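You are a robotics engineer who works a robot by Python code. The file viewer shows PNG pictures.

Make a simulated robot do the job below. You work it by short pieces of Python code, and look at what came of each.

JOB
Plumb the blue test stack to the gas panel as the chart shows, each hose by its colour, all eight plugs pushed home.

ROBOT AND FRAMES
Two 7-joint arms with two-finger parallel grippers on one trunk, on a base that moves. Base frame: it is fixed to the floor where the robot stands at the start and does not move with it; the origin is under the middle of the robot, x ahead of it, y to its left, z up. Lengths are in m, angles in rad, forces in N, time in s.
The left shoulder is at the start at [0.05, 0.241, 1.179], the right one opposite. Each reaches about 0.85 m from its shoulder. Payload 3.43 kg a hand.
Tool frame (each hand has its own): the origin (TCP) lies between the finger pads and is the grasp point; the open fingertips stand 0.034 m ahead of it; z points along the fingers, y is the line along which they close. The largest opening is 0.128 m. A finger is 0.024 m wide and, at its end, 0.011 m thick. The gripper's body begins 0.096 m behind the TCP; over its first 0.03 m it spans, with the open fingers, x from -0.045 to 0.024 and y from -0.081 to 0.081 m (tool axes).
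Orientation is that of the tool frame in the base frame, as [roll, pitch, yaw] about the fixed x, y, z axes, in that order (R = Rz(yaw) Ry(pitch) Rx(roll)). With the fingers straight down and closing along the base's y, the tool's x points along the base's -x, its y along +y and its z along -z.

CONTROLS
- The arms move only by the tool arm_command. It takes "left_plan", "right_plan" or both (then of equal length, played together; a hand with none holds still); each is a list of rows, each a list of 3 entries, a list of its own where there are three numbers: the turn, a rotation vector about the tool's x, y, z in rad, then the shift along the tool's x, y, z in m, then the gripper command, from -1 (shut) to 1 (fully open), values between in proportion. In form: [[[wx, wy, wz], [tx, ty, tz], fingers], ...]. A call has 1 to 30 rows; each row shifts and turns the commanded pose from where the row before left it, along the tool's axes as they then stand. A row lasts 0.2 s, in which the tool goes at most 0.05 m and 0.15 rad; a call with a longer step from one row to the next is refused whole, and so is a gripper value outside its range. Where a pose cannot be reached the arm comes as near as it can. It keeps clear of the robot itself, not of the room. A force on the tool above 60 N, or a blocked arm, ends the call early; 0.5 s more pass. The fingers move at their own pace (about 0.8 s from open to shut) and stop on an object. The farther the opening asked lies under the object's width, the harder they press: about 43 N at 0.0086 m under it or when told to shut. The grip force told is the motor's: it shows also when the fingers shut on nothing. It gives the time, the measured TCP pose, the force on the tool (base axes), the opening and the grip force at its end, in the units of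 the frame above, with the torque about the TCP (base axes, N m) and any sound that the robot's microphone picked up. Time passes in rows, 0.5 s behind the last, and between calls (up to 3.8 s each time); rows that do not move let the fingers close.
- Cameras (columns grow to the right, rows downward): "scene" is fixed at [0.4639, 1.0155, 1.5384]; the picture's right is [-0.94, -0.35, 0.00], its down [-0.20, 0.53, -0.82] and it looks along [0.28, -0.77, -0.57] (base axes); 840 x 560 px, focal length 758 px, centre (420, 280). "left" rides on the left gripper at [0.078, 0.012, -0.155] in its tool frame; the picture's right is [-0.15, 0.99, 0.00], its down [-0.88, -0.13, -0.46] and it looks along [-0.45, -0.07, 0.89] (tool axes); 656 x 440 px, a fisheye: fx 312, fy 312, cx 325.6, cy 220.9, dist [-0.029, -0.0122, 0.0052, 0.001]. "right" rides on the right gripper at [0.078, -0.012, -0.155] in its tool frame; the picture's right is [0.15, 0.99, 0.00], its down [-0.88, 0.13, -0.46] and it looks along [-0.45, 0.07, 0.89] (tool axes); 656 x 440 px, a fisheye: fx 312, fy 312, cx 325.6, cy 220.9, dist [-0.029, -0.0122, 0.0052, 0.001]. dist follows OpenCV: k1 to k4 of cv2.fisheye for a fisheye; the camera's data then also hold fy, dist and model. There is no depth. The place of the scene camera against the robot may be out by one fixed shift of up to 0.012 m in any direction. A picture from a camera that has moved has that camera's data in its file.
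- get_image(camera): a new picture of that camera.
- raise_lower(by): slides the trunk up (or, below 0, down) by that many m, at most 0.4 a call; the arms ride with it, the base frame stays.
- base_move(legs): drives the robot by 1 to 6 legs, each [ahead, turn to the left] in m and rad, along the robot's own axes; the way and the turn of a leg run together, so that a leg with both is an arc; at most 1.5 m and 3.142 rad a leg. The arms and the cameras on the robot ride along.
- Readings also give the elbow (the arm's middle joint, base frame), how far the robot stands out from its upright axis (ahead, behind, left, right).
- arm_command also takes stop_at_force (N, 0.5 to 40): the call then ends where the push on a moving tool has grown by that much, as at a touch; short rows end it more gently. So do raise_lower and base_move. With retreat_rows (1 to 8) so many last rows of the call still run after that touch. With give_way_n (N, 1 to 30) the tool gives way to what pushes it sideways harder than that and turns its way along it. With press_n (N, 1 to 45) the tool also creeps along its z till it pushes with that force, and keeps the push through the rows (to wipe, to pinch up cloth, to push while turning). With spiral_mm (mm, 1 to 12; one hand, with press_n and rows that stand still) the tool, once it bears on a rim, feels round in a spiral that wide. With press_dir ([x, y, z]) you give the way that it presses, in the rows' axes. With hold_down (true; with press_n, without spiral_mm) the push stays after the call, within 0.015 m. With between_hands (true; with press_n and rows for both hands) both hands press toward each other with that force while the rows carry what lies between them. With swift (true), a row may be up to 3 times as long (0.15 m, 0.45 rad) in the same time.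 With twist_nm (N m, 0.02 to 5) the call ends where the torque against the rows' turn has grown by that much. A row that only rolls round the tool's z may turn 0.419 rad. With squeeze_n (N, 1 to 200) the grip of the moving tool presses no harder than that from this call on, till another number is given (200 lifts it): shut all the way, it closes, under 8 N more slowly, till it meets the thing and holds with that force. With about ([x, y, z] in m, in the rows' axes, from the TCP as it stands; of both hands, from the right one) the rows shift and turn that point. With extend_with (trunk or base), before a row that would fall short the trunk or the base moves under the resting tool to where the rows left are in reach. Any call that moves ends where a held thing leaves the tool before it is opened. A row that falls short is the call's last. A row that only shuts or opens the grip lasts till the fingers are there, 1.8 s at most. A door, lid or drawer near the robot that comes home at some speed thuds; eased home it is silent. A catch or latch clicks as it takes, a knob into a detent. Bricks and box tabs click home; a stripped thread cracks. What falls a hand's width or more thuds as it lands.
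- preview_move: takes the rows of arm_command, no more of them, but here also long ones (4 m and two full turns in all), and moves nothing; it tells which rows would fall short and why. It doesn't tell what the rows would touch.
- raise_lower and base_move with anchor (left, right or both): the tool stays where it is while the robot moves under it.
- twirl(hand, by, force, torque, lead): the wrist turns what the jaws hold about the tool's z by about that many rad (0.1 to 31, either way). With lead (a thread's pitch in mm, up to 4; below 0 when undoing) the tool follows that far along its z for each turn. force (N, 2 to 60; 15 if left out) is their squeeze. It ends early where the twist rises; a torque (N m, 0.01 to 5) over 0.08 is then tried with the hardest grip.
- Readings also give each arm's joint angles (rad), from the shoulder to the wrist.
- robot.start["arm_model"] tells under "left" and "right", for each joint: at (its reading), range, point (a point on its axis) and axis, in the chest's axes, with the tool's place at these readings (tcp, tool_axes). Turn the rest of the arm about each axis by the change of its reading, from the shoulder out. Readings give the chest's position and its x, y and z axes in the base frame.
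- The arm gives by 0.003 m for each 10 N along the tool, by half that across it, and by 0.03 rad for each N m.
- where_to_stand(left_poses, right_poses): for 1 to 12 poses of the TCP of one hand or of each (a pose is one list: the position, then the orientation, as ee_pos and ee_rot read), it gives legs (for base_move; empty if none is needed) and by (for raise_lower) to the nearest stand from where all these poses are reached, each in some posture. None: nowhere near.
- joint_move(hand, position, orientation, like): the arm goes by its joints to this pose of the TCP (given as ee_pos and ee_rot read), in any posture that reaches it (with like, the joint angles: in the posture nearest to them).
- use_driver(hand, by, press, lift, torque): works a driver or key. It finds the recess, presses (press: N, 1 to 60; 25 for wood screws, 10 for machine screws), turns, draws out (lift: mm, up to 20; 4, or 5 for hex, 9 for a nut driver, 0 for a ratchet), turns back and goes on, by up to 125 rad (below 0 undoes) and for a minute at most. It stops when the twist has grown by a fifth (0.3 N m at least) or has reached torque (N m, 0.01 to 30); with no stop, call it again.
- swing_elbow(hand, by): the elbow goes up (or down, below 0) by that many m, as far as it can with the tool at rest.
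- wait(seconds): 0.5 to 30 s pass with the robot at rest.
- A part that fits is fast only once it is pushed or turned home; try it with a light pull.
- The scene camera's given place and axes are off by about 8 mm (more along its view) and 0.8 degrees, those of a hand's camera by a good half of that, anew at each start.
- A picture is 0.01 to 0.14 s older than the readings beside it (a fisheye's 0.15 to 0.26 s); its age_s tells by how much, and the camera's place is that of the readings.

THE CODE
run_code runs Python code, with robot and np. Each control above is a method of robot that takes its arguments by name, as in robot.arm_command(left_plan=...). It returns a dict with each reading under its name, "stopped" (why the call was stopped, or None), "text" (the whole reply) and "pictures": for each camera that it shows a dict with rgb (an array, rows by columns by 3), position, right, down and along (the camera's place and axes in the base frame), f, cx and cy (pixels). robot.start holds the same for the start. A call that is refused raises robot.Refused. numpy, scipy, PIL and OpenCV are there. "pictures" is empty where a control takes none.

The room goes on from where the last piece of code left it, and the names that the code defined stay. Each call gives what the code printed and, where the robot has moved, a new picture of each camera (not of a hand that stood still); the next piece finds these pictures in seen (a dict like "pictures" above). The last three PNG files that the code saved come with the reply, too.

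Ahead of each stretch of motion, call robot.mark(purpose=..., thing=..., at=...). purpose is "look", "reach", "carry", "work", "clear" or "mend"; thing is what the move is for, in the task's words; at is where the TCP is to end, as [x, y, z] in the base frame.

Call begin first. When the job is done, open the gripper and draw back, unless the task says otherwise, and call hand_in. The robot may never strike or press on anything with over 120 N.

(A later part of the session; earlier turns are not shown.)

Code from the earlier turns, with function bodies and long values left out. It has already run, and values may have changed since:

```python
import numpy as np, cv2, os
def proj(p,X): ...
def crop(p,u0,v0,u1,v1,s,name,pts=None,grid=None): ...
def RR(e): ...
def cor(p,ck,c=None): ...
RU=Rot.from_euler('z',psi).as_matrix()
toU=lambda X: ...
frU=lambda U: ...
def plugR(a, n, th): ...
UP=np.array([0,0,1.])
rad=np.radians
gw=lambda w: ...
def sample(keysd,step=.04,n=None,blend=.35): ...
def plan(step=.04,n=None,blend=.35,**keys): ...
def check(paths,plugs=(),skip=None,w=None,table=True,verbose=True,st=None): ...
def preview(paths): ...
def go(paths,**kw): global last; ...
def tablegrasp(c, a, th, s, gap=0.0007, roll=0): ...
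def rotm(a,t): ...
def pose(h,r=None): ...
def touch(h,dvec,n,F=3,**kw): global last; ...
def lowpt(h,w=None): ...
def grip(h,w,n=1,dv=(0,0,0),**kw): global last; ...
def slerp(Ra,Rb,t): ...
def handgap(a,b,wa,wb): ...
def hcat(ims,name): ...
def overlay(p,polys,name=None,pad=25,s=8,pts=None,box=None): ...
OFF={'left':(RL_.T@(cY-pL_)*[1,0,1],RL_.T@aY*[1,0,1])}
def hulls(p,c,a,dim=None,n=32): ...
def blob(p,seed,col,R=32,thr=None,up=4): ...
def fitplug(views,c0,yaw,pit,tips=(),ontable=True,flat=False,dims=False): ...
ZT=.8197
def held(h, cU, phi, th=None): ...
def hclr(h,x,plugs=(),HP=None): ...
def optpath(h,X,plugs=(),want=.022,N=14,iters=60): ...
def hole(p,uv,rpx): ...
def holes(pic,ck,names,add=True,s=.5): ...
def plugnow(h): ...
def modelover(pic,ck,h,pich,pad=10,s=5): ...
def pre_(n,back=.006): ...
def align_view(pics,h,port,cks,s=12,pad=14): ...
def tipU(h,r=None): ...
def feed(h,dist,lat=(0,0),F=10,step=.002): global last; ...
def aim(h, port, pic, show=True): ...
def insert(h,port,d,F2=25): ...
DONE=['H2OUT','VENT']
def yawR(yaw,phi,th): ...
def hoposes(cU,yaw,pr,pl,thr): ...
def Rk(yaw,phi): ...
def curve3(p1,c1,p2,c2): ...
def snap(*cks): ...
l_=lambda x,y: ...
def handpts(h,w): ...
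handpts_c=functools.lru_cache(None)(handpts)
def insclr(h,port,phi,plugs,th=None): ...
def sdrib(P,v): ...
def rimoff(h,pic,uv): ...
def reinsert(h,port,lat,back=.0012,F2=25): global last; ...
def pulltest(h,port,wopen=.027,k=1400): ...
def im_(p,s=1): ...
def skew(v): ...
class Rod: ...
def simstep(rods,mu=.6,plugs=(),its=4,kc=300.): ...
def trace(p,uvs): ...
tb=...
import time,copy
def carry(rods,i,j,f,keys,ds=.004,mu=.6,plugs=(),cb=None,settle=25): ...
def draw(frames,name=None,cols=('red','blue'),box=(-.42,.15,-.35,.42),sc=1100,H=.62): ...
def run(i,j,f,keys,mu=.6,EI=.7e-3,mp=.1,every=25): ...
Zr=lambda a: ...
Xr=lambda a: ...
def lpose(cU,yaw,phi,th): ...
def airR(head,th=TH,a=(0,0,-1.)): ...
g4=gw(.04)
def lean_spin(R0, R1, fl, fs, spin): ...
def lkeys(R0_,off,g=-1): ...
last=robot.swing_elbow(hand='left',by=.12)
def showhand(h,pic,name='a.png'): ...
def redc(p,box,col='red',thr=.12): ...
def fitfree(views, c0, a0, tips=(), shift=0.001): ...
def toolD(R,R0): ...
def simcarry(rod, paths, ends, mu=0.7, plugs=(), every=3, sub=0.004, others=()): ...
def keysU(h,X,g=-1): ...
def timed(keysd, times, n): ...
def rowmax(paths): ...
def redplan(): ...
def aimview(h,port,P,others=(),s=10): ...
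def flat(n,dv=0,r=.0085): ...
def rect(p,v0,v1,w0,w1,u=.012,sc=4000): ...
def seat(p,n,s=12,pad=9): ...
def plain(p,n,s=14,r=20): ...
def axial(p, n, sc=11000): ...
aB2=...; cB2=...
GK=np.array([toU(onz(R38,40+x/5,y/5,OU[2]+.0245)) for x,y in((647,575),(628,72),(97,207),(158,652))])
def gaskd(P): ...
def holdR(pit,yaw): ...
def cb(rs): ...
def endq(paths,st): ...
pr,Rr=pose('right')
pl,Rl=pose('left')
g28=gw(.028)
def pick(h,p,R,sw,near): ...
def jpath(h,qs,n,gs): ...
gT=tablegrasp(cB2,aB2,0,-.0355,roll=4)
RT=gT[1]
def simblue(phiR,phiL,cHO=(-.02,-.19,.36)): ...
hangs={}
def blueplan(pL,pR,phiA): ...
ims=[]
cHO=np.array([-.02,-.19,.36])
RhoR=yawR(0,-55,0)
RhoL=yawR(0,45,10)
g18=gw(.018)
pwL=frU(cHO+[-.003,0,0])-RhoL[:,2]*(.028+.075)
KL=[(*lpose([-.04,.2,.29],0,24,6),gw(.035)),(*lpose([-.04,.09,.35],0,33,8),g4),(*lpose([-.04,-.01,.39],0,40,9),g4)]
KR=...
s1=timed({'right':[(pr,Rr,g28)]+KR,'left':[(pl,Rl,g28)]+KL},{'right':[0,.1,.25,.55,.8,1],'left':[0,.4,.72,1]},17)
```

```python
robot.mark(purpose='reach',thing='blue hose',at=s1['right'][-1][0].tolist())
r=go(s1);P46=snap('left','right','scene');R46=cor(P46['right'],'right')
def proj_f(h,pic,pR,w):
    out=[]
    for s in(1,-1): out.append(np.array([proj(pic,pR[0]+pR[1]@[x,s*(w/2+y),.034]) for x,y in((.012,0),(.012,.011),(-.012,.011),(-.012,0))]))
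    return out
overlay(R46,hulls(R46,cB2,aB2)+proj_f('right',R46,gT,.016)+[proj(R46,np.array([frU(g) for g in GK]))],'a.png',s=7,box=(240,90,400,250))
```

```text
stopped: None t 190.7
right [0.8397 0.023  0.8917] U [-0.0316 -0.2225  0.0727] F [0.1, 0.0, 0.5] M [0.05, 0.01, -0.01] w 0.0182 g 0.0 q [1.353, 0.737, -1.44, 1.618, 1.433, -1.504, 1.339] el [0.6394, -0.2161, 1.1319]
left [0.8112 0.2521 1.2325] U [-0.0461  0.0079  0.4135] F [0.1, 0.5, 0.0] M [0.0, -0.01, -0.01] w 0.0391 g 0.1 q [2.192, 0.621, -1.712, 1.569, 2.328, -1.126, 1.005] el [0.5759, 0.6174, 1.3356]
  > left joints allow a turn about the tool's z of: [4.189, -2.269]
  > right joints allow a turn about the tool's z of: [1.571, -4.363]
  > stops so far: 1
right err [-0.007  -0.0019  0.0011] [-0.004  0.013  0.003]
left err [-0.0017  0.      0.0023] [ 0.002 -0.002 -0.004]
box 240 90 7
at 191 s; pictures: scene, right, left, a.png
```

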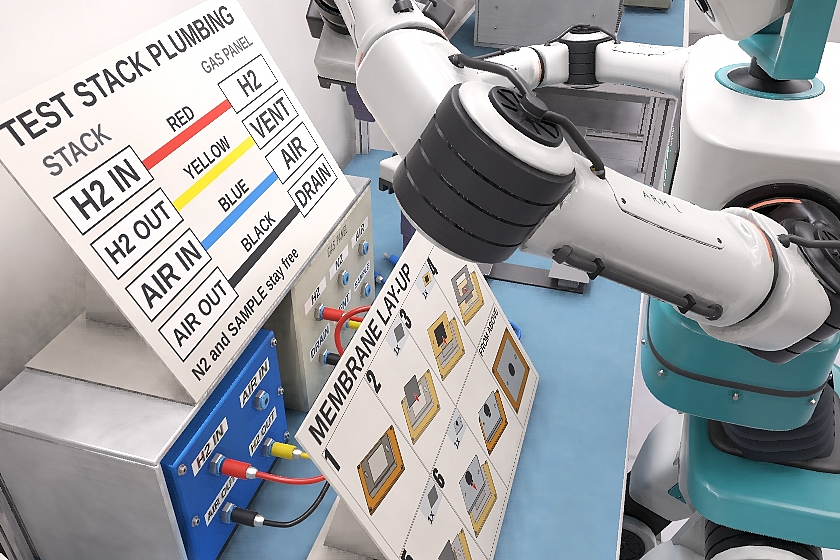

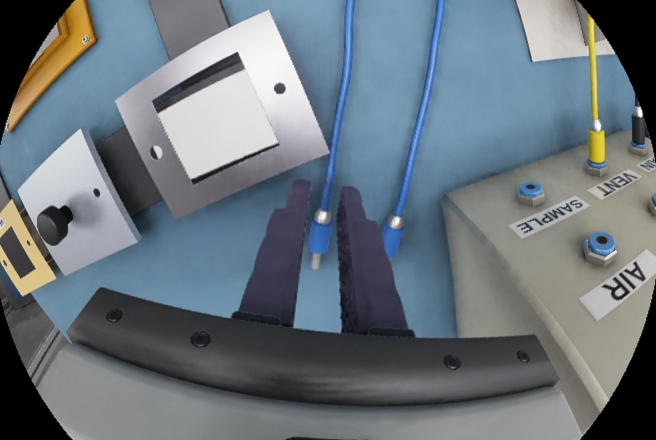

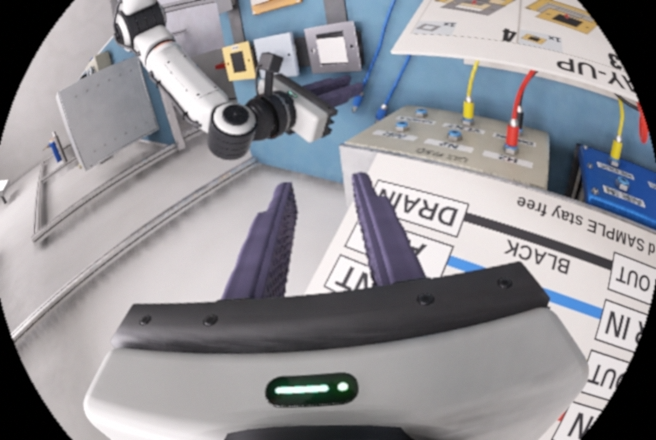

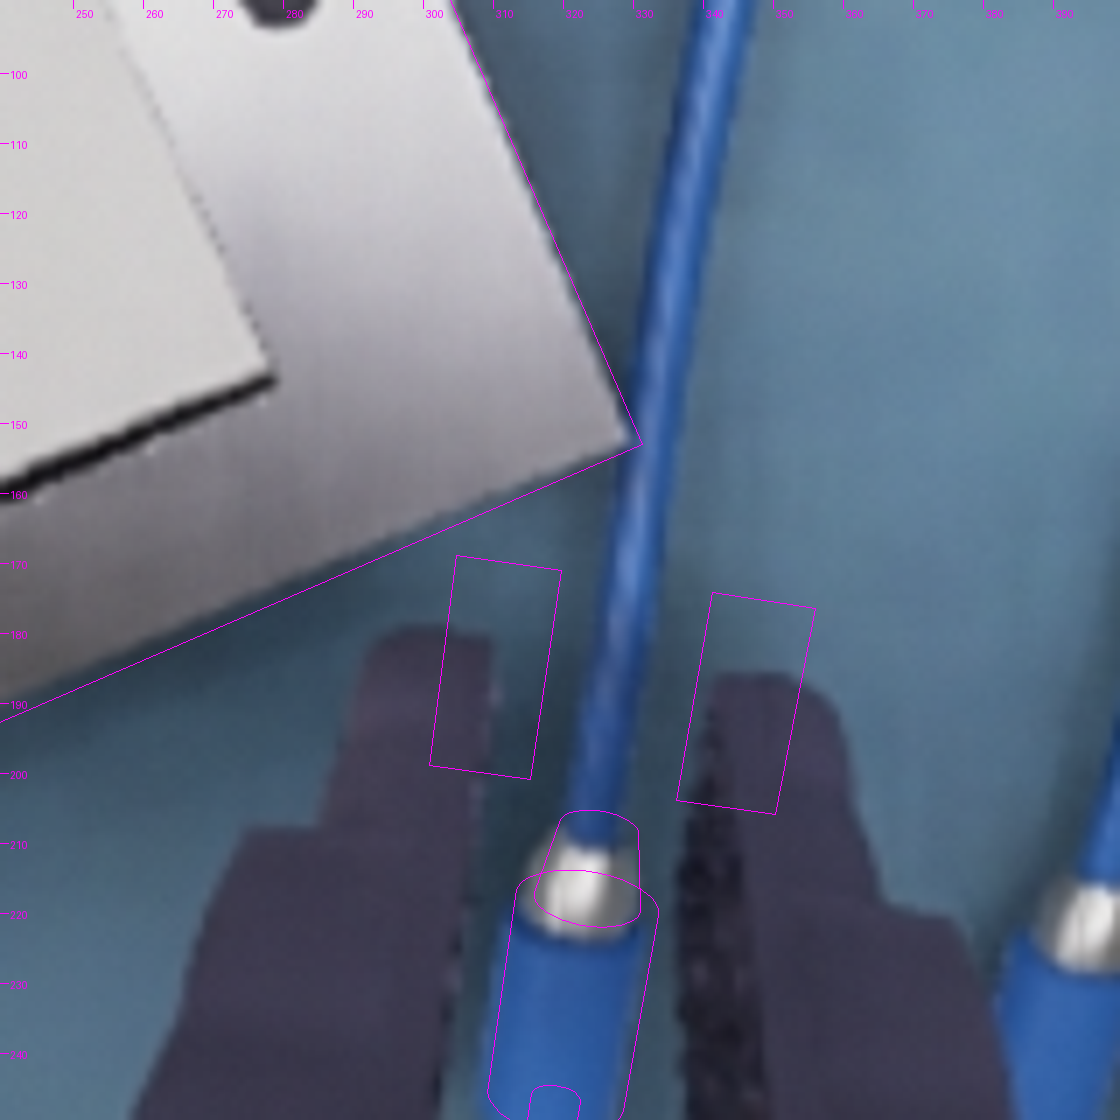

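```python
cB2n,aB2n,_=fitplug([(R46,blob(R46,(319,238),'blue',R=26))],cB2,np.arctan2(aB2[1],aB2[0]),0,tips=[(R46,(324.5,208),-.0215,.7),(R46,(315.5,267),None,1.)],flat=True)
print(RT.T@(cB2n-cB2))
gT=tablegrasp(cB2n,aB2n,0,-.036,roll=4);RT=gT[1]
paths=plan(n=4,right=[(gT[0]+UP*.022,RT,g18),(gT[0]+UP*.006,RT,gw(.018))])
robot.mark(purpose='reach',thing='blue hose',at=gT[0].tolist())
r=go(paths);P47=snap('right');R47=cor(P47['right'],'right');p,R=pose('right');print('plug in tool',R.T@(cB2n-p),lowpt('right')-ZT)
overlay(R47,hulls(R47,cB2n,aB2n)+[proj(R47,np.array([frU(g) for g in GK]))],'a.png',s=7,box=(260,130,390,280))
```

```text
c [0.8807 0.0107 0.8276] U [ 0.0085 -0.2373  0.0086] yaw -24.3 pitch 0.2 dims [0.0125 0.0078 0.03  ] cost 4.6 sd [0.0005 0.0002 0.0005 0.0152 0.0108]
[-0.0013 -0.0011 -0.0006]
stopped: None t 191.9
right [0.8458 0.0255 0.86  ] U [-0.0254 -0.2204  0.041 ] F [-0.2, 0.9, 0.4] M [0.0, 0.04, -0.01] w 0.0182 g 0.0 q [1.299, 0.716, -1.456, 1.574, 1.384, -1.44, 1.319] el [0.639, -0.2141, 1.1194]
  > right joints allow a turn about the tool's z of: [1.745, -4.363]
  > stops so far: 1
right err [-0.0013  0.0018 -0.0016] [ 0.    -0.001  0.004]
plug in tool [-0.0351 -0.0011  0.0343] 0.0070350780413651615
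box 260 130 7
at 192 s; pictures: scene, right, a.png
```

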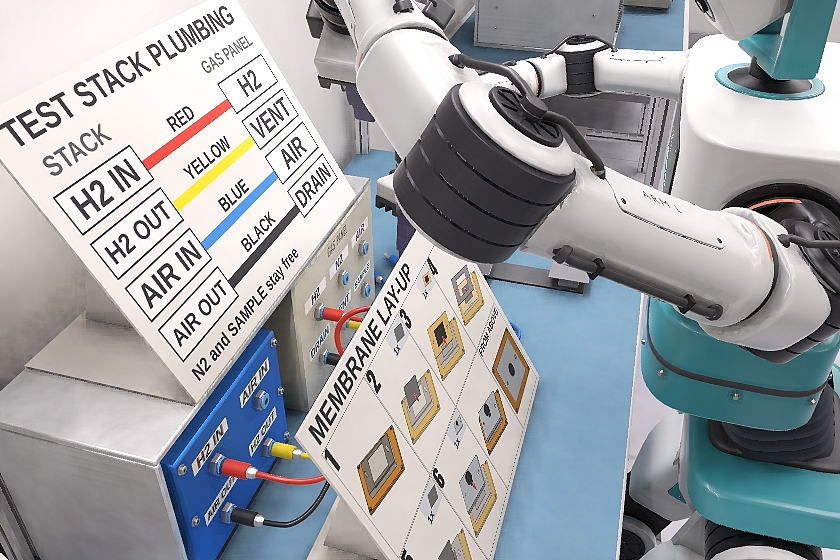

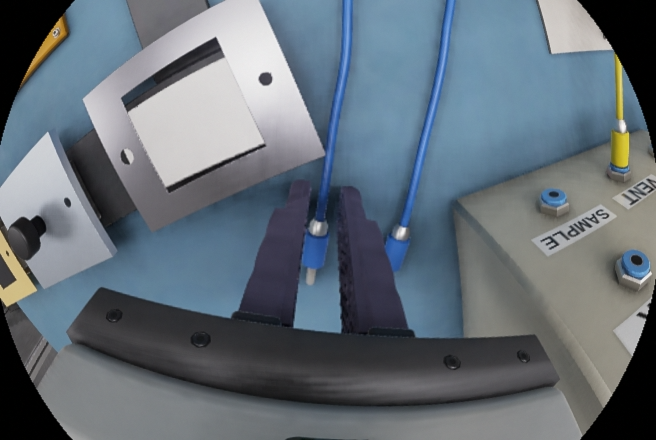

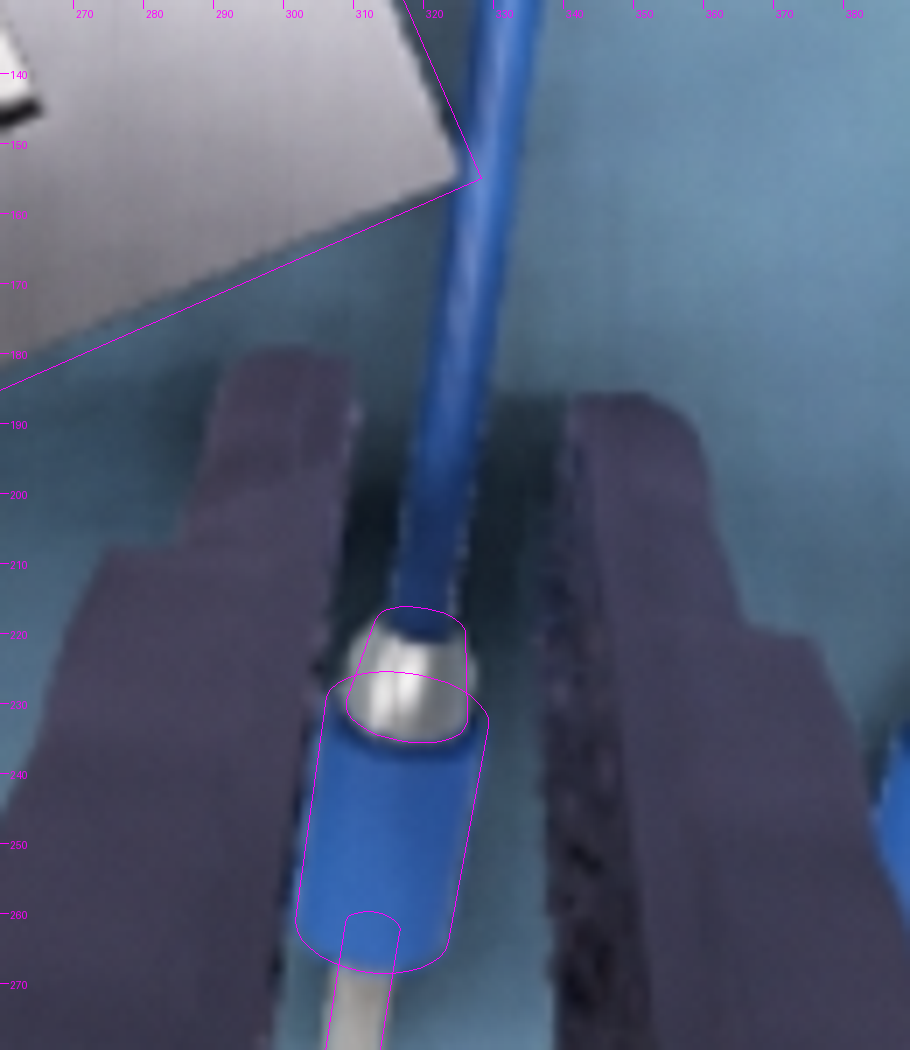

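```python
r=touch('right',-UP*.011-R[:,1]*.0006+R[:,0]*.0005,4,F=3);print(lowpt('right')-ZT)
r=grip('right',0,dv=UP*(.0005 if r['stopped'] else 0),squeeze_n=22)
P48=snap('right');R48=cor(P48['right'],'right');p,R=pose('right');print('plug in tool',R.T@(cB2n-p),lowpt('right')-ZT)
overlay(R48,hulls(R48,cB2n,aB2n),'a.png',s=7,box=(260,130,390,300))
```

```text
stopped: stopped in row 4 (right hand): the force on the tool changed by as much as was asked; the commanded pose now lies on the row's line, as far along as the tool got t 193.1
right [0.8453 0.0261 0.8568] U [-0.0258 -0.2197  0.0378] F [-0.2, 0.4, 1.0] M [0.0, 0.0, 0.01] w 0.0182 g 0.0 q [1.288, 0.716, -1.457, 1.576, 1.375, -1.431, 1.323] el [0.6416, -0.2128, 1.1147]
  > right joints allow a turn about the tool's z of: [1.745, -4.363]
  > stops so far: 1
  > stopped in row 4 (right hand): the force on the tool changed by as much as was asked; the commanded pose now lies on the row's line, as far along as the tool got
0.0019785492755025613
stopped: None t 194.5
right [0.8468 0.0264 0.856 ] U [-0.0243 -0.2195  0.037 ] F [0.5, 0.4, 0.1] M [0.02, 0.0, 0.0] w 0.0052 g 19.5 q [1.29, 0.712, -1.456, 1.571, 1.377, -1.433, 1.319] el [0.6416, -0.2128, 1.1147]
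  > right joints allow a turn about the tool's z of: [1.745, -4.363]
  > stops so far: 1
plug in tool [-0.0365 -0.0014  0.0298] 0.0031064959471908127
box 260 130 7
at 195 s; pictures: scene, right, a.png
```

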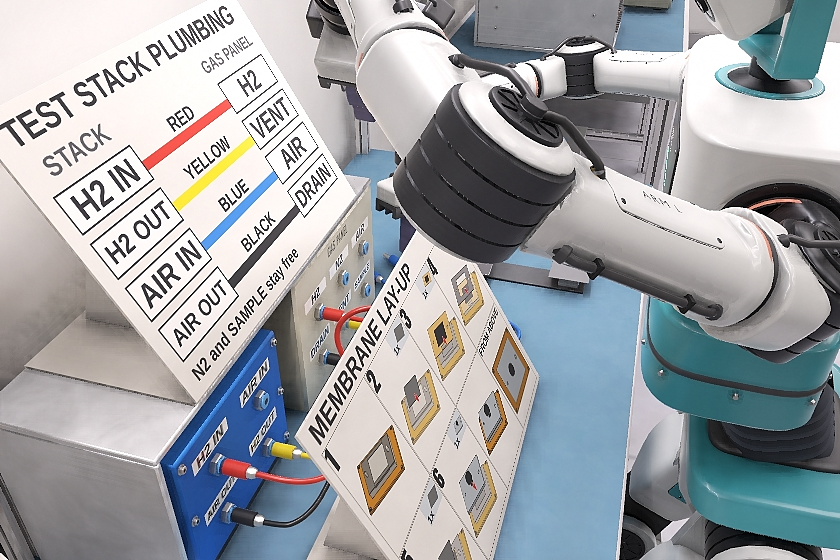

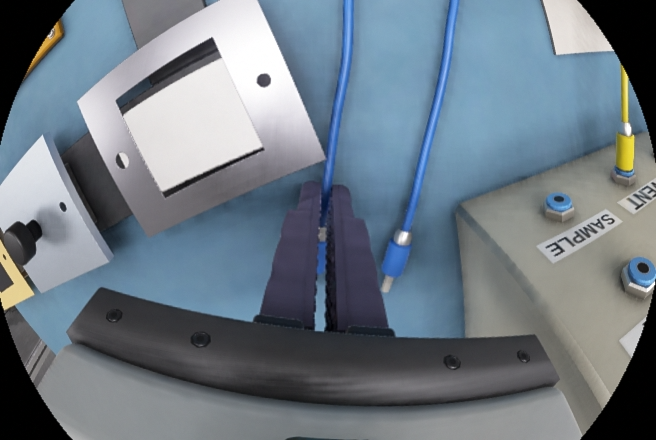

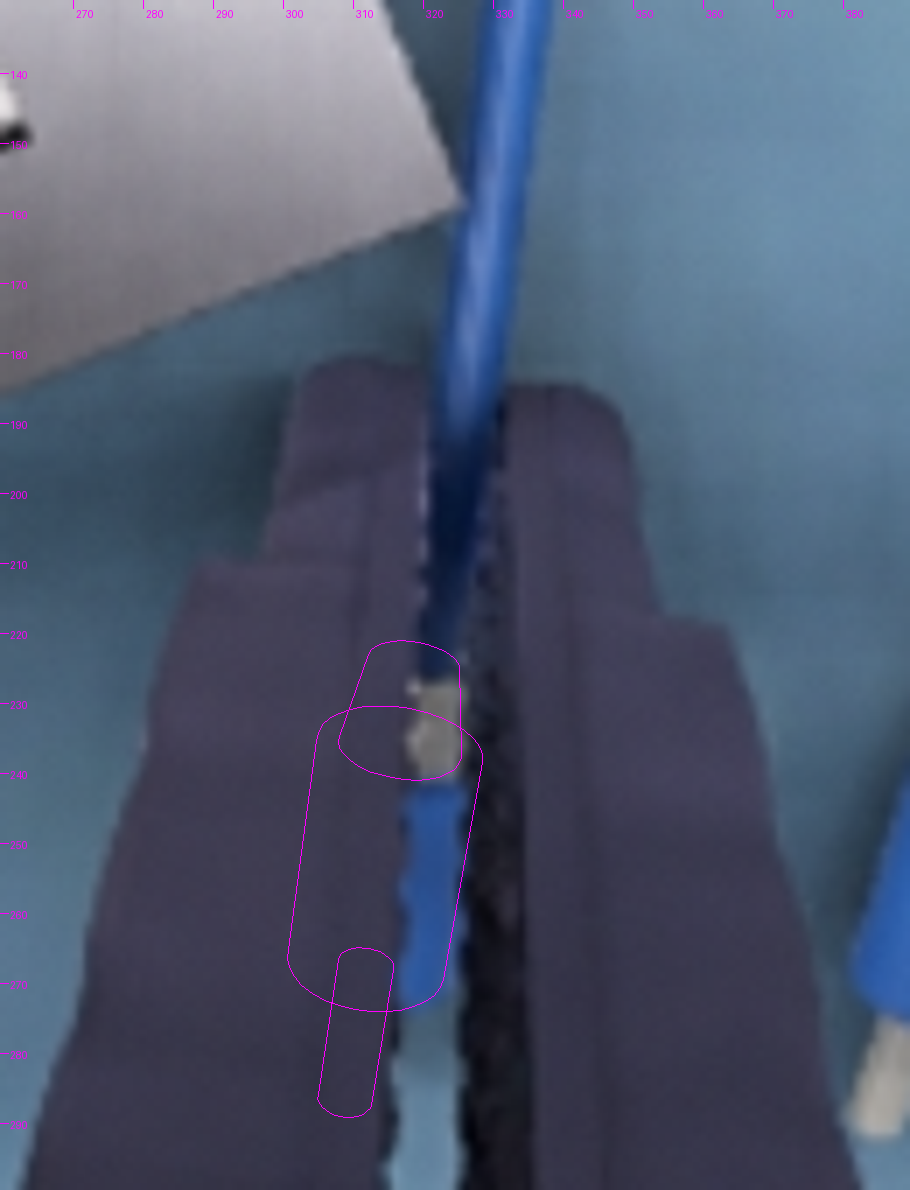

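```python
offT=np.array([-.0365,0,.0295]);OFF['right']=(offT,np.array([-1.,0,0]))
pr,Rr=pose('right');pl,Rl=pose('left');c0=toU(pr+Rr@offT);aT=-Rr[:,0]
def rp(cU,R): return (frU(cU)-R@offT,R,-1)
Rs=rotm(aT,rad(7))@Rr;print((Rs[:,2]@RU).round(2),(Rr[:,2]@RU).round(2))
Rs2=rotm(aT,rad(14))@Rr
KR=[rp(c0+[.008,.013,.005],Rs),rp(c0+[.01,.02,.085],Rs2),rp([0,-.205,.24],slerp(Rs2,RhoR,.6)),rp(cHO,RhoR)]
pwL=frU(cHO+[-.003,0,0])-RhoL[:,2]*(.028+.05)
KL=[(pl,Rl,g4),(pwL,RhoL,gw(.045))]
s2=timed({'right':[(pr,Rr,-1)]+KR,'left':[(pl,Rl,g4)]+KL},{'right':[0,.13,.36,.68,1],'left':[0,.6,1]},15);print(rowmax(s2));check({'right':s2['right']},DONE,w=.006);check({'left':s2['left']},DONE,verbose=False);preview(s2)
print('gap',[round(float(handgap(a,b,.045,.006)),3) for a,b in zip(s2['left'],s2['right'])])
blue=Rod(tb+[0,0,0],EI=.8e-3,mp=.09);[simstep([blue]) for _ in range(10)];gm=[1]
def cb(rs): gm[0]=min(gm[0],(gaskd(rs[0].P())-rs[0].r).min())
b0=blue.plug(1)[0];carry([blue],0,blue.m-1,.4,[(toU(p+R@offT)-c0+b0,RU.T@R@Rr.T@RU) for p,R,g in s2['right'][1:]],ds=.003,mu=.7,cb=cb);print('hose to gasket',gm[0],blue.plug(0))
```

```text
[ 0.09  0.17 -0.98] [ 0.03  0.06 -1.  ]
{'right': (np.float64(0.135), np.float64(0.036)), 'left': (np.float64(0.024), np.float64(0.038))}
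r 0 [-0.024 -0.221  0.038] body 0.024 unit fing 0.004 table arm 0.063 unit e 0.000 [ 1.29  0.71 -1.45  1.57  1.38 -1.44  1.32]
r 1 [-0.022 -0.218  0.039] body 0.024 unit fing 0.004 table arm 0.067 unit e 0.000 [ 1.28  0.72 -1.44  1.57  1.38 -1.41  1.31]
r 2 [-0.018 -0.213  0.041] body 0.024 unit fing 0.005 table arm 0.075 unit e 0.000 [ 1.27  0.75 -1.42  1.59  1.39 -1.36  1.3 ]
r 3 [-0.018 -0.21   0.05 ] body 0.027 unit fing 0.014 table arm 0.086 unit e 0.000 [ 1.26  0.78 -1.4   1.62  1.41 -1.32  1.29]
r 4 [-0.017 -0.208  0.075] body 0.025 unit fing 0.020 rack arm 0.104 unit e 0.000 [ 1.29  0.8  -1.37  1.66  1.44 -1.34  1.29]
r 5 [-0.017 -0.207  0.108] body 0.026 unit fing 0.042 rack arm 0.128 unit e 0.000 [ 1.33  0.83 -1.33  1.69  1.49 -1.37  1.3 ]
r 6 [-0.018 -0.208  0.139] body 0.052 unit fing 0.055 unit arm 0.156 unit e 0.000 [ 1.35  0.87 -1.29  1.71  1.56 -1.37  1.27]
r 7 [-0.022 -0.21   0.173] body 0.091 unit fing 0.057 unit arm 0.191 unit e 0.000 [ 1.37  0.92 -1.22  1.72  1.66 -1.37  1.18]
r 8 [-0.029 -0.214  0.209] body 0.132 unit fing 0.054 unit arm 0.227 unit e 0.000 [ 1.37  0.97 -1.15  1.7   1.8  -1.38  1.04]
r 9 [-0.035 -0.216  0.243] body 0.163 pchart fing 0.054 unit arm 0.242 rack e 0.000 [ 1.38  0.99 -1.09  1.67  1.93 -1.41  0.91]
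r 10 [-0.04  -0.217  0.274] body 0.183 pchart fing 0.070 unit arm 0.246 rack e 0.000 [ 1.39  1.   -1.04  1.63  2.02 -1.44  0.84]
r 11 [-0.045 -0.216  0.303] body 0.200 pchart fing 0.092 unit arm 0.249 rack e 0.000 [ 1.4   1.   -1.    1.6   2.1  -1.48  0.78]
r 12 [-0.049 -0.216  0.33 ] body 0.216 pchart fing 0.111 unit arm 0.253 rack e 0.000 [ 1.42  0.99 -0.97  1.56  2.17 -1.51  0.74]
r 13 [-0.053 -0.215  0.356] body 0.231 pchart fing 0.133 unit arm 0.257 rack e 0.000 [ 1.44  0.97 -0.94  1.52  2.23 -1.54  0.72]
r 14 [-0.056 -0.214  0.371] body 0.237 pchart fing 0.147 unit arm 0.259 rack e 0.000 [ 1.46  0.96 -0.92  1.49  2.26 -1.56  0.71]
r 15 [-0.056 -0.214  0.377] body 0.239 pchart fing 0.152 unit arm 0.260 rack e 0.000 [ 1.46  0.96 -0.91  1.48  2.27 -1.57  0.7 ]
right min body 0.024 fing 0.004 arm 0.063 ikerr 0.0000 end q [ 1.46  0.96 -0.91  1.48  2.27 -1.57  0.7 ] elbow [ 0.5937 -0.2719  1.1743]
left min body 0.144 fing 0.107 arm 0.205 ikerr 0.0000 end q [ 2.16  0.27 -1.71  1.39  2.3  -0.92  1.15] elbow [0.6198 0.5214 1.3481]
15 rows: every row is in reach
gap [0.184, 0.188, 0.196, 0.201, 0.198, 0.194, 0.177, 0.171, 0.17, 0.172, 0.165, 0.151, 0.113, 0.068, 0.039, 0.028]
hose to gasket 0.017726250605526378 (array([ 0.0351, -0.1901,  0.0156]), array([ 0.8679, -0.1638, -0.469 ]))
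at 195 s; pictures: scene
```

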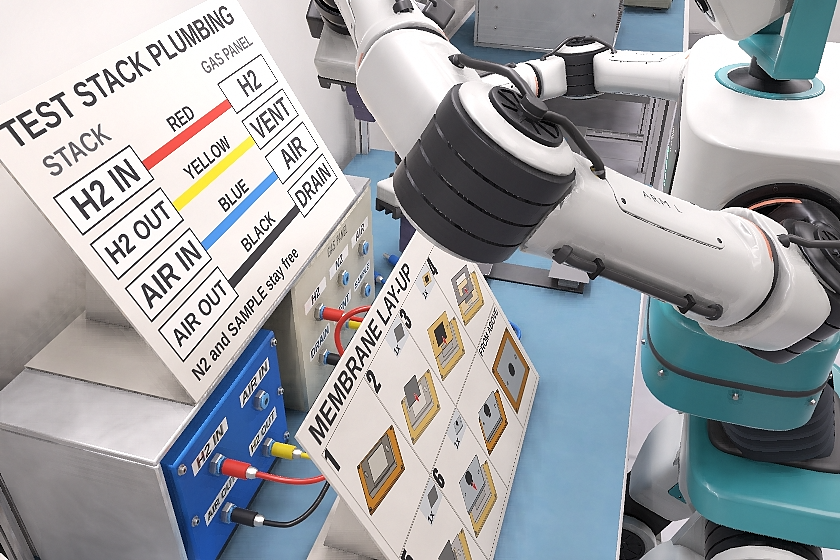

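```python
robot.mark(purpose='carry',thing='blue hose to the left hand',at=s2['right'][-1][0].tolist())
r=go(s2);P49=snap('left','right','scene');L49,R49,S49=cor(P49['left'],'left'),cor(P49['right'],'right'),cor(P49['scene'],'scene')
c,a=plugnow('right');hcat([overlay(p,hulls(p,c,a),pad=16,s=8) for p in(L49,R49,S49)],'a.png')
```

```text
stopped: None t 198.0
right [0.8106 0.0315 1.1944] U [-0.0601 -0.2122  0.3754] F [0.5, 1.2, -0.3] M [0.0, -0.06, 0.03] w 0.0052 g 19.4 q [1.461, 0.972, -0.92, 1.51, 2.278, -1.557, 0.707] el [0.5916, -0.2767, 1.1752]
left [0.8291 0.109  1.2337] U [-0.037  -0.136   0.4147] F [0.6, -0.3, 0.4] M [-0.01, -0.04, 0.0] w 0.0451 g 0.1 q [2.145, 0.271, -1.689, 1.388, 2.283, -0.927, 1.152] el [0.6221, 0.5199, 1.3462]
  > left joints allow a turn about the tool's z of: [4.363, -2.094]
  > right joints allow a turn about the tool's z of: [2.443, -3.84]
  > stops so far: 1
right err [-0.0038  0.0017 -0.0015] [-0.002 -0.004  0.002]
left err [-0.0004 -0.0003  0.0004] [-0.002 -0.002 -0.004]
box 298 129 8
box 286 205 8
box 364 45 8
at 198 s; pictures: scene, right, left, a.png
```

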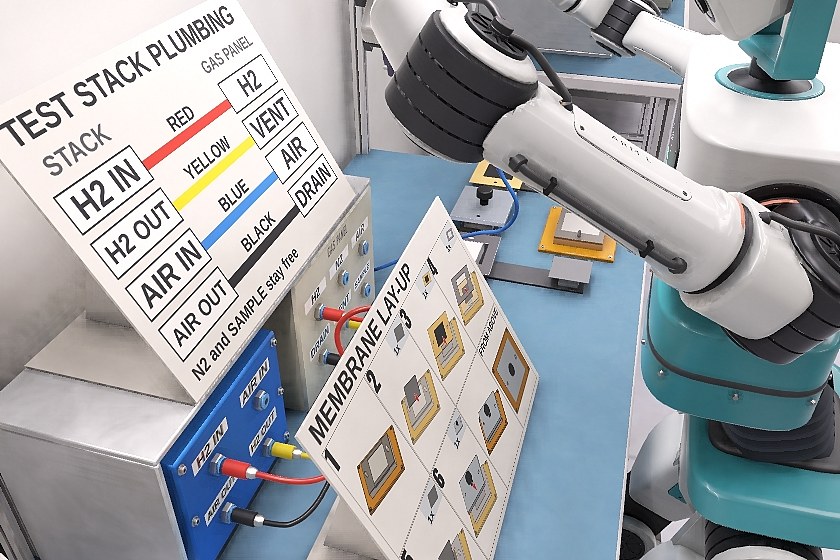

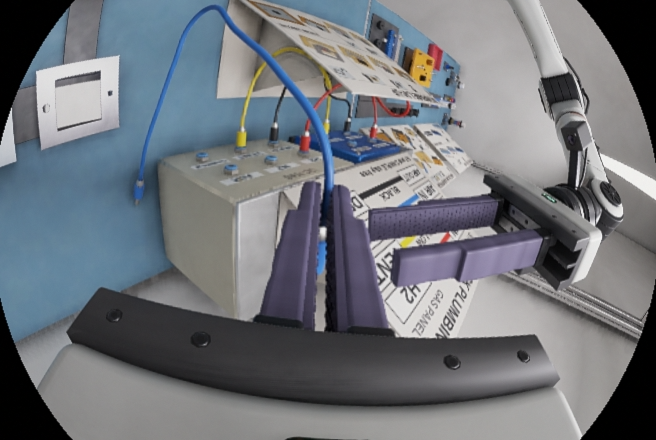

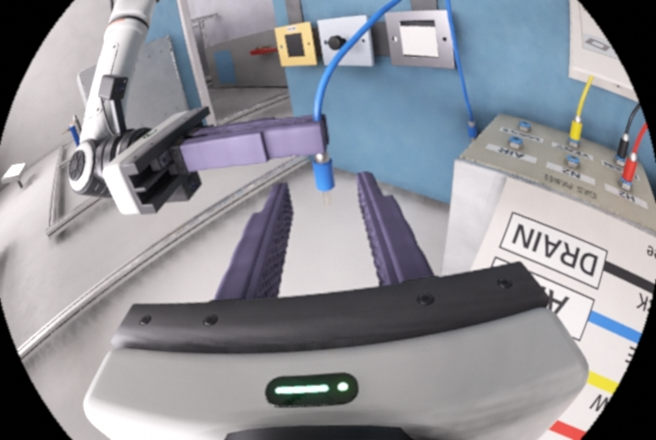

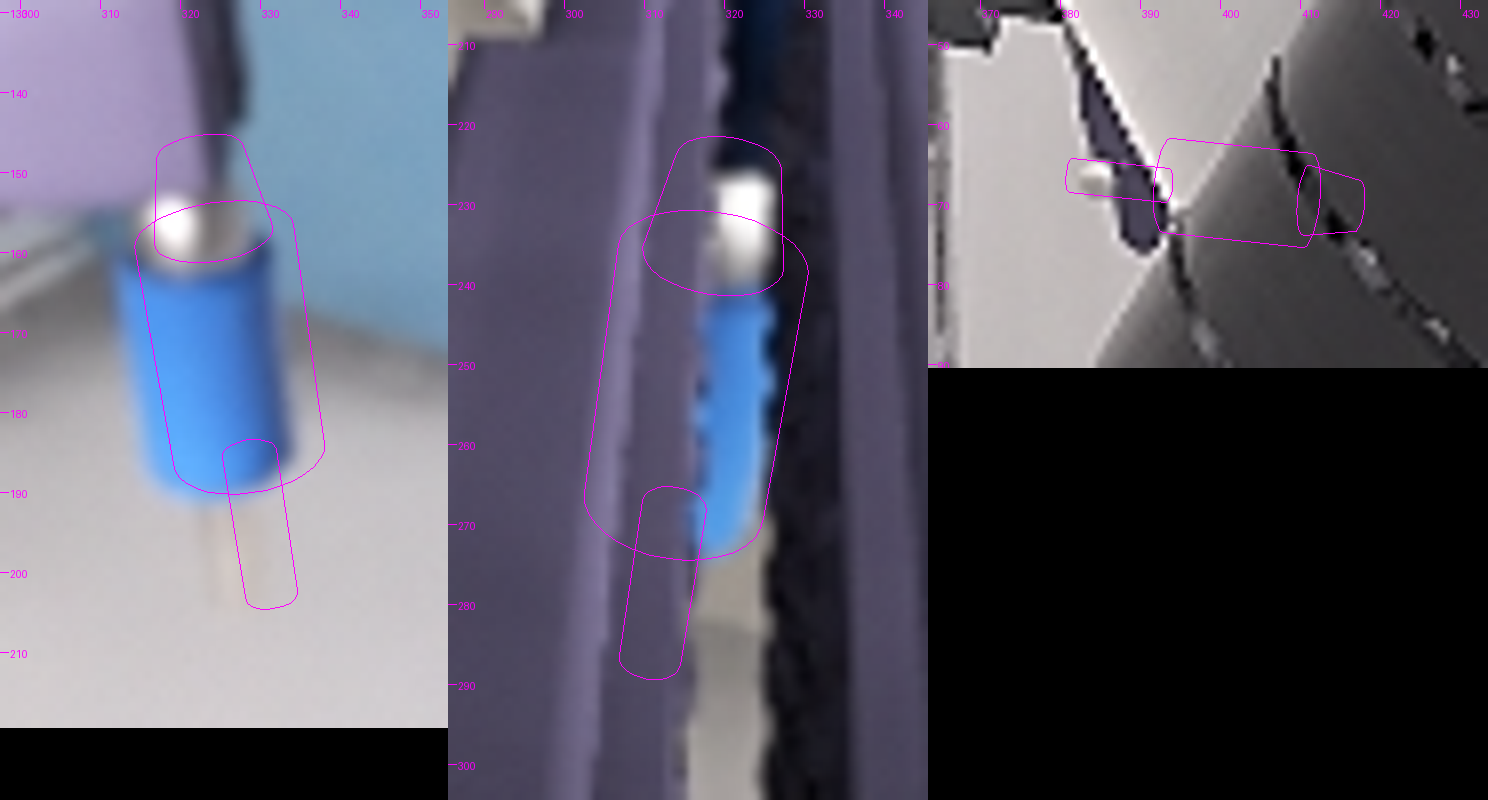

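```python
QL=blob(L49,(322,175),'blue',R=24,thr=.14);QL=QL[QL[:,1]>166]
QR=np.array([(317.5,274.4),(319.5,273.6),(321.3,272),(322.4,269),(323.2,265),(323.9,261),(324.6,257)])
cP,aP,cs=fitfree([(L49,QL),(R49,QR)],c,a,tips=[(L49,(326.4,202),None,1.),(L49,(321.7,156),-.0135,1.),(S49,(382.6,66.6),None,.8),(R49,(319.6,224),-.0215,2.)],shift=.0012)
p,R=pose('right');print('in right tool',R.T@(cs[1]-p),R.T@aP);p,R=pose('left');print('in left tool',R.T@(cs[0]-p),R.T@aP)
hcat([overlay(p_,hulls(p_,c_,aP),pad=14,s=9,pts=q) for p_,c_,q in zip((L49,R49,S49),cs,(QL[::4],QR,None))],'a.png')
```

```text
U [-0.023  -0.1908  0.3585] axis U [ 0.9989 -0.0461  0.0042] cost 7.4 sd [0.0011 0.0014 0.001  0.026  0.0207] shifts [[ 0.0009 -0.001   0.0005]
 [-0.0007  0.0007  0.0001]
 [-0.0001  0.0002 -0.0007]]
in right tool [-0.0357 -0.0018  0.0276] [-0.999  -0.0227 -0.0395]
in left tool [ 0.     -0.0005  0.0802] [-0.979  -0.031   0.2017]
box 297 131 9
box 285 207 9
box 367 47 9
at 198 s; pictures: a.png
```

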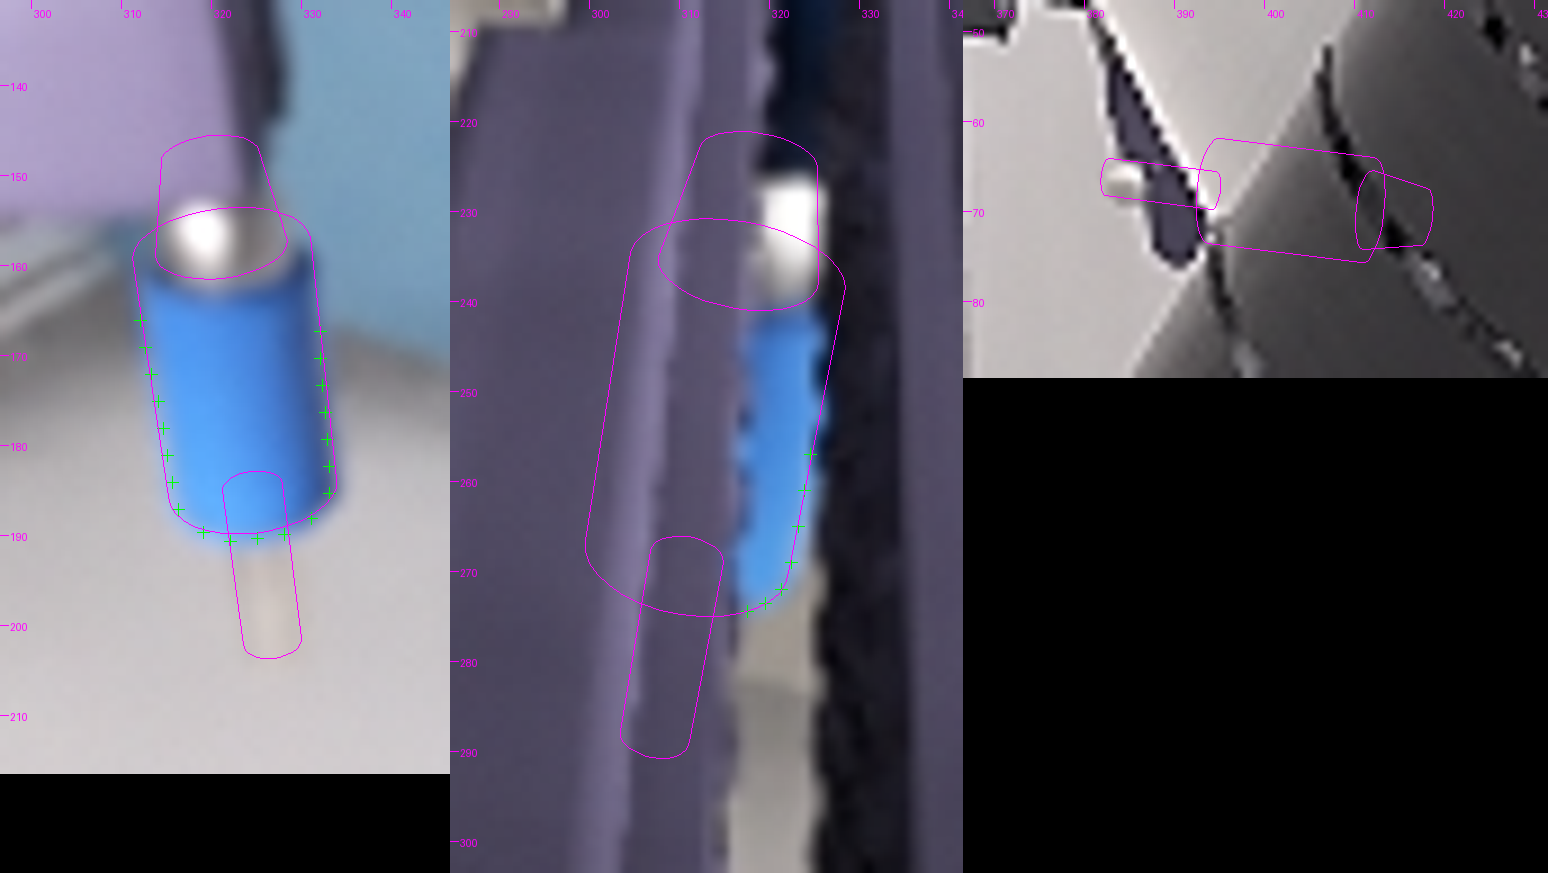

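```python
Rr=pose('right')[1];aP2=Rr@np.array([-1,-.043,-.0395]);aP2/=np.linalg.norm(aP2);cL=cs[0]
OFF['left']=(np.array([-.003,0,.027]),np.array([-np.cos(rad(9)),0,np.sin(rad(9))]))
Rg=plugR(aP2,-pose('left')[1][:,2],rad(9));pg=cL-Rg@OFF['left'][0]
print('gap',handgap((pg,Rg),pose('right'),.03,.005),handgap((pg,Rg),pose('right'),.0145,.005))
paths=plan(n=5,left=[(pg-Rg[:,2]*.025,Rg,gw(.036)),(pg,Rg,gw(.03))]);preview(paths)
robot.mark(purpose='reach',thing='blue hose plug',at=pg.tolist())
r=go(paths);P50=snap('left','right');L50,R50=cor(P50['left'],'left'),cor(P50['right'],'right')
p,R=pose('left');print('in left tool',R.T@(cL-p),R.T@aP2)
hcat([overlay(L50,hulls(L50,cL,aP2),pad=24,s=7),overlay(R50,hulls(R50,cs[1],aP2),pad=30,s=7)],'a.png')
```

```text
gap 0.0058101999280563525 0.006369248084103075
5 rows: every row is in reach
stopped: None t 199.4
left [0.8398 0.0722 1.1945] U [-0.0285 -0.1734  0.3755] F [0.3, 0.4, 0.6] M [0.02, -0.04, -0.02] w 0.0307 g 0.1 q [2.049, 0.155, -1.698, 1.269, 2.306, -0.915, 1.051] el [0.6414, 0.4875, 1.3246]
  > left joints allow a turn about the tool's z of: [4.189, -2.269]
  > stops so far: 1
left err [-0.0005 -0.0004 -0.0022] [-0.005  0.001 -0.   ]
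in left tool [-0.0034 -0.0012  0.0252] [-0.9879 -0.0018  0.1551]
box 283 146 7
box 270 191 7
at 199 s; pictures: scene, left, a.png
```

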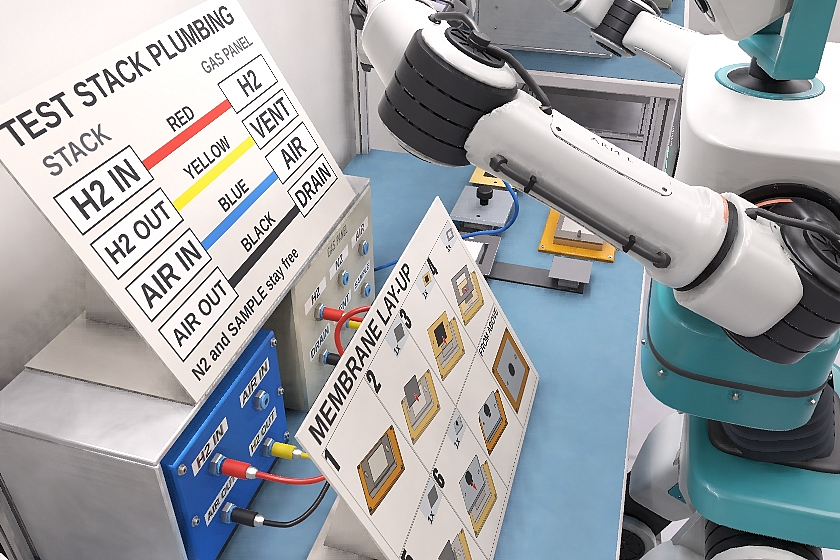

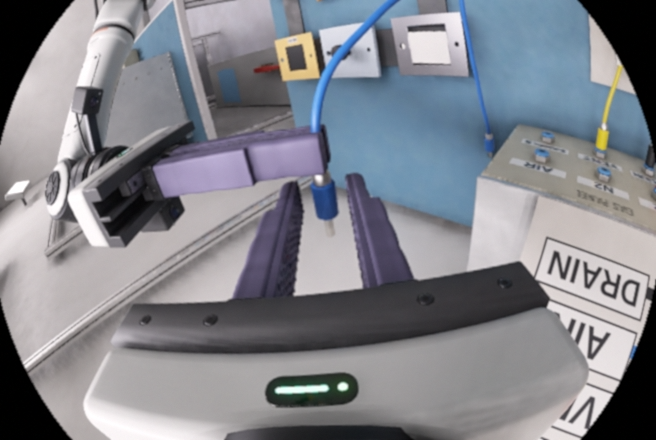

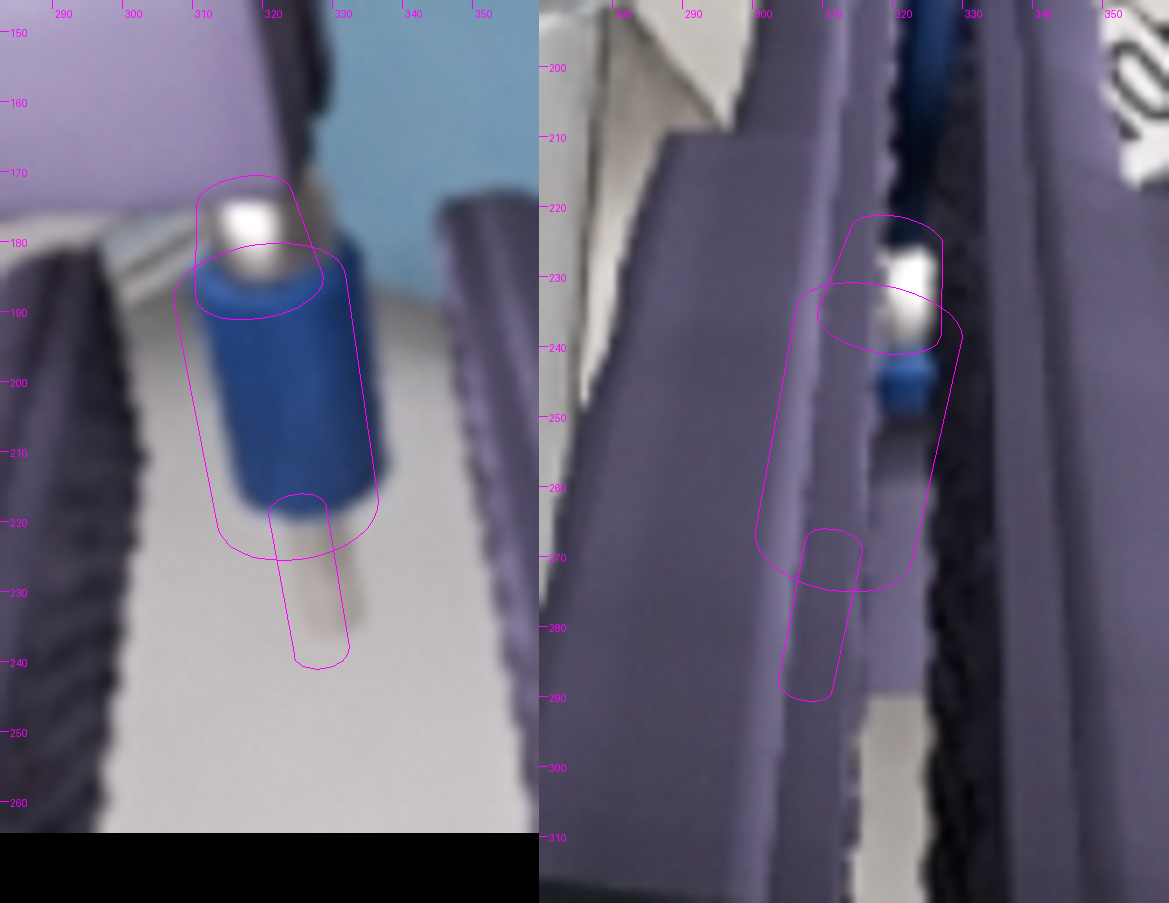

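```python
pL=pose('left');w_=last['left_gripper_width']
def tips_(pic,pR,w): return [np.array([proj(pic,pR[0]+pR[1]@[x,s*(w/2+y),z]) for x,y,z in((.012,0,.034),(-.012,0,.034),(-.012,0,-.0),(.012,0,-.0))]) for s in(1,-1)]
a=overlay(R50,tips_(R50,pL,w_),s=5,box=(270,170,420,330))
pR_=pose('right')
b=overlay(L50,[np.array([proj(L50,pR_[0]+pR_[1]@[x,y,z]) for x,y,z in((.012,.0136,.034),(-.012,.0136,.034),(-.012,.0136,0),(.012,.0136,0))])],s=5,box=(240,105,390,265))
hcat([a,b],'a.png')
pl_r=(np.array(last['left_ee_pos']),RR(last['left_ee_rot']));print(pl_r[1].T@(cL-pl_r[0]))
```

```text
box 270 170 5
box 240 105 5
[-0.0038 -0.0012  0.0252]
at 199 s; pictures: a.png
```

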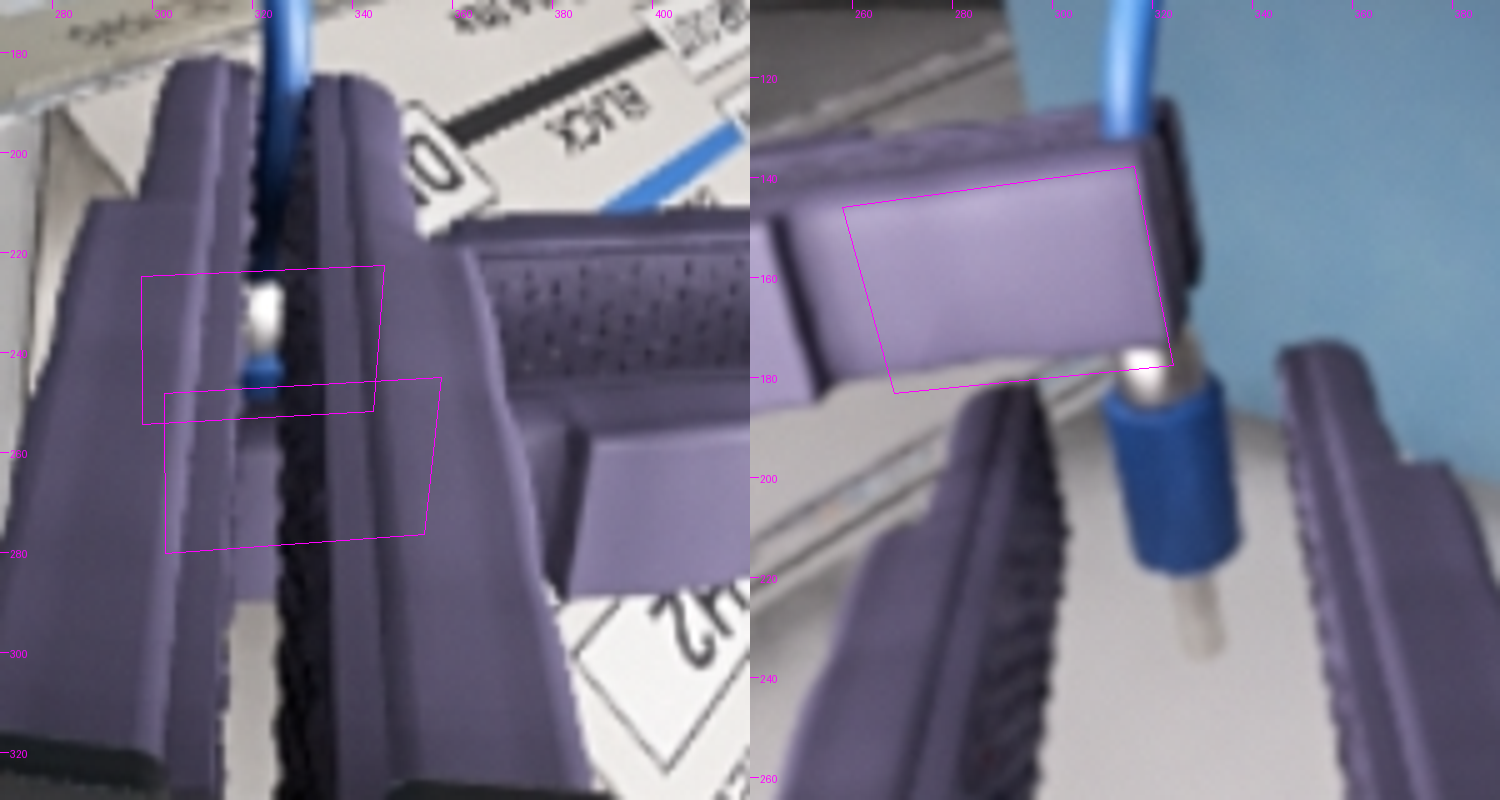

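```python
hcat([crop(R50,345,205,420,300,9,'/tmp/t.bmp',grid=10),crop(L50,225,120,335,200,8,'/tmp/t.bmp',grid=10)],'a.png')
print(pL[1].T@(np.array(R50['position'])-pL[0]),pR_[1].T@(np.array(L50['position'])-pR_[0]))
```

```text
[ 0.109  -0.1731  0.0504] [0.0621 0.1688 0.0709]
at 199 s; pictures: a.png
```

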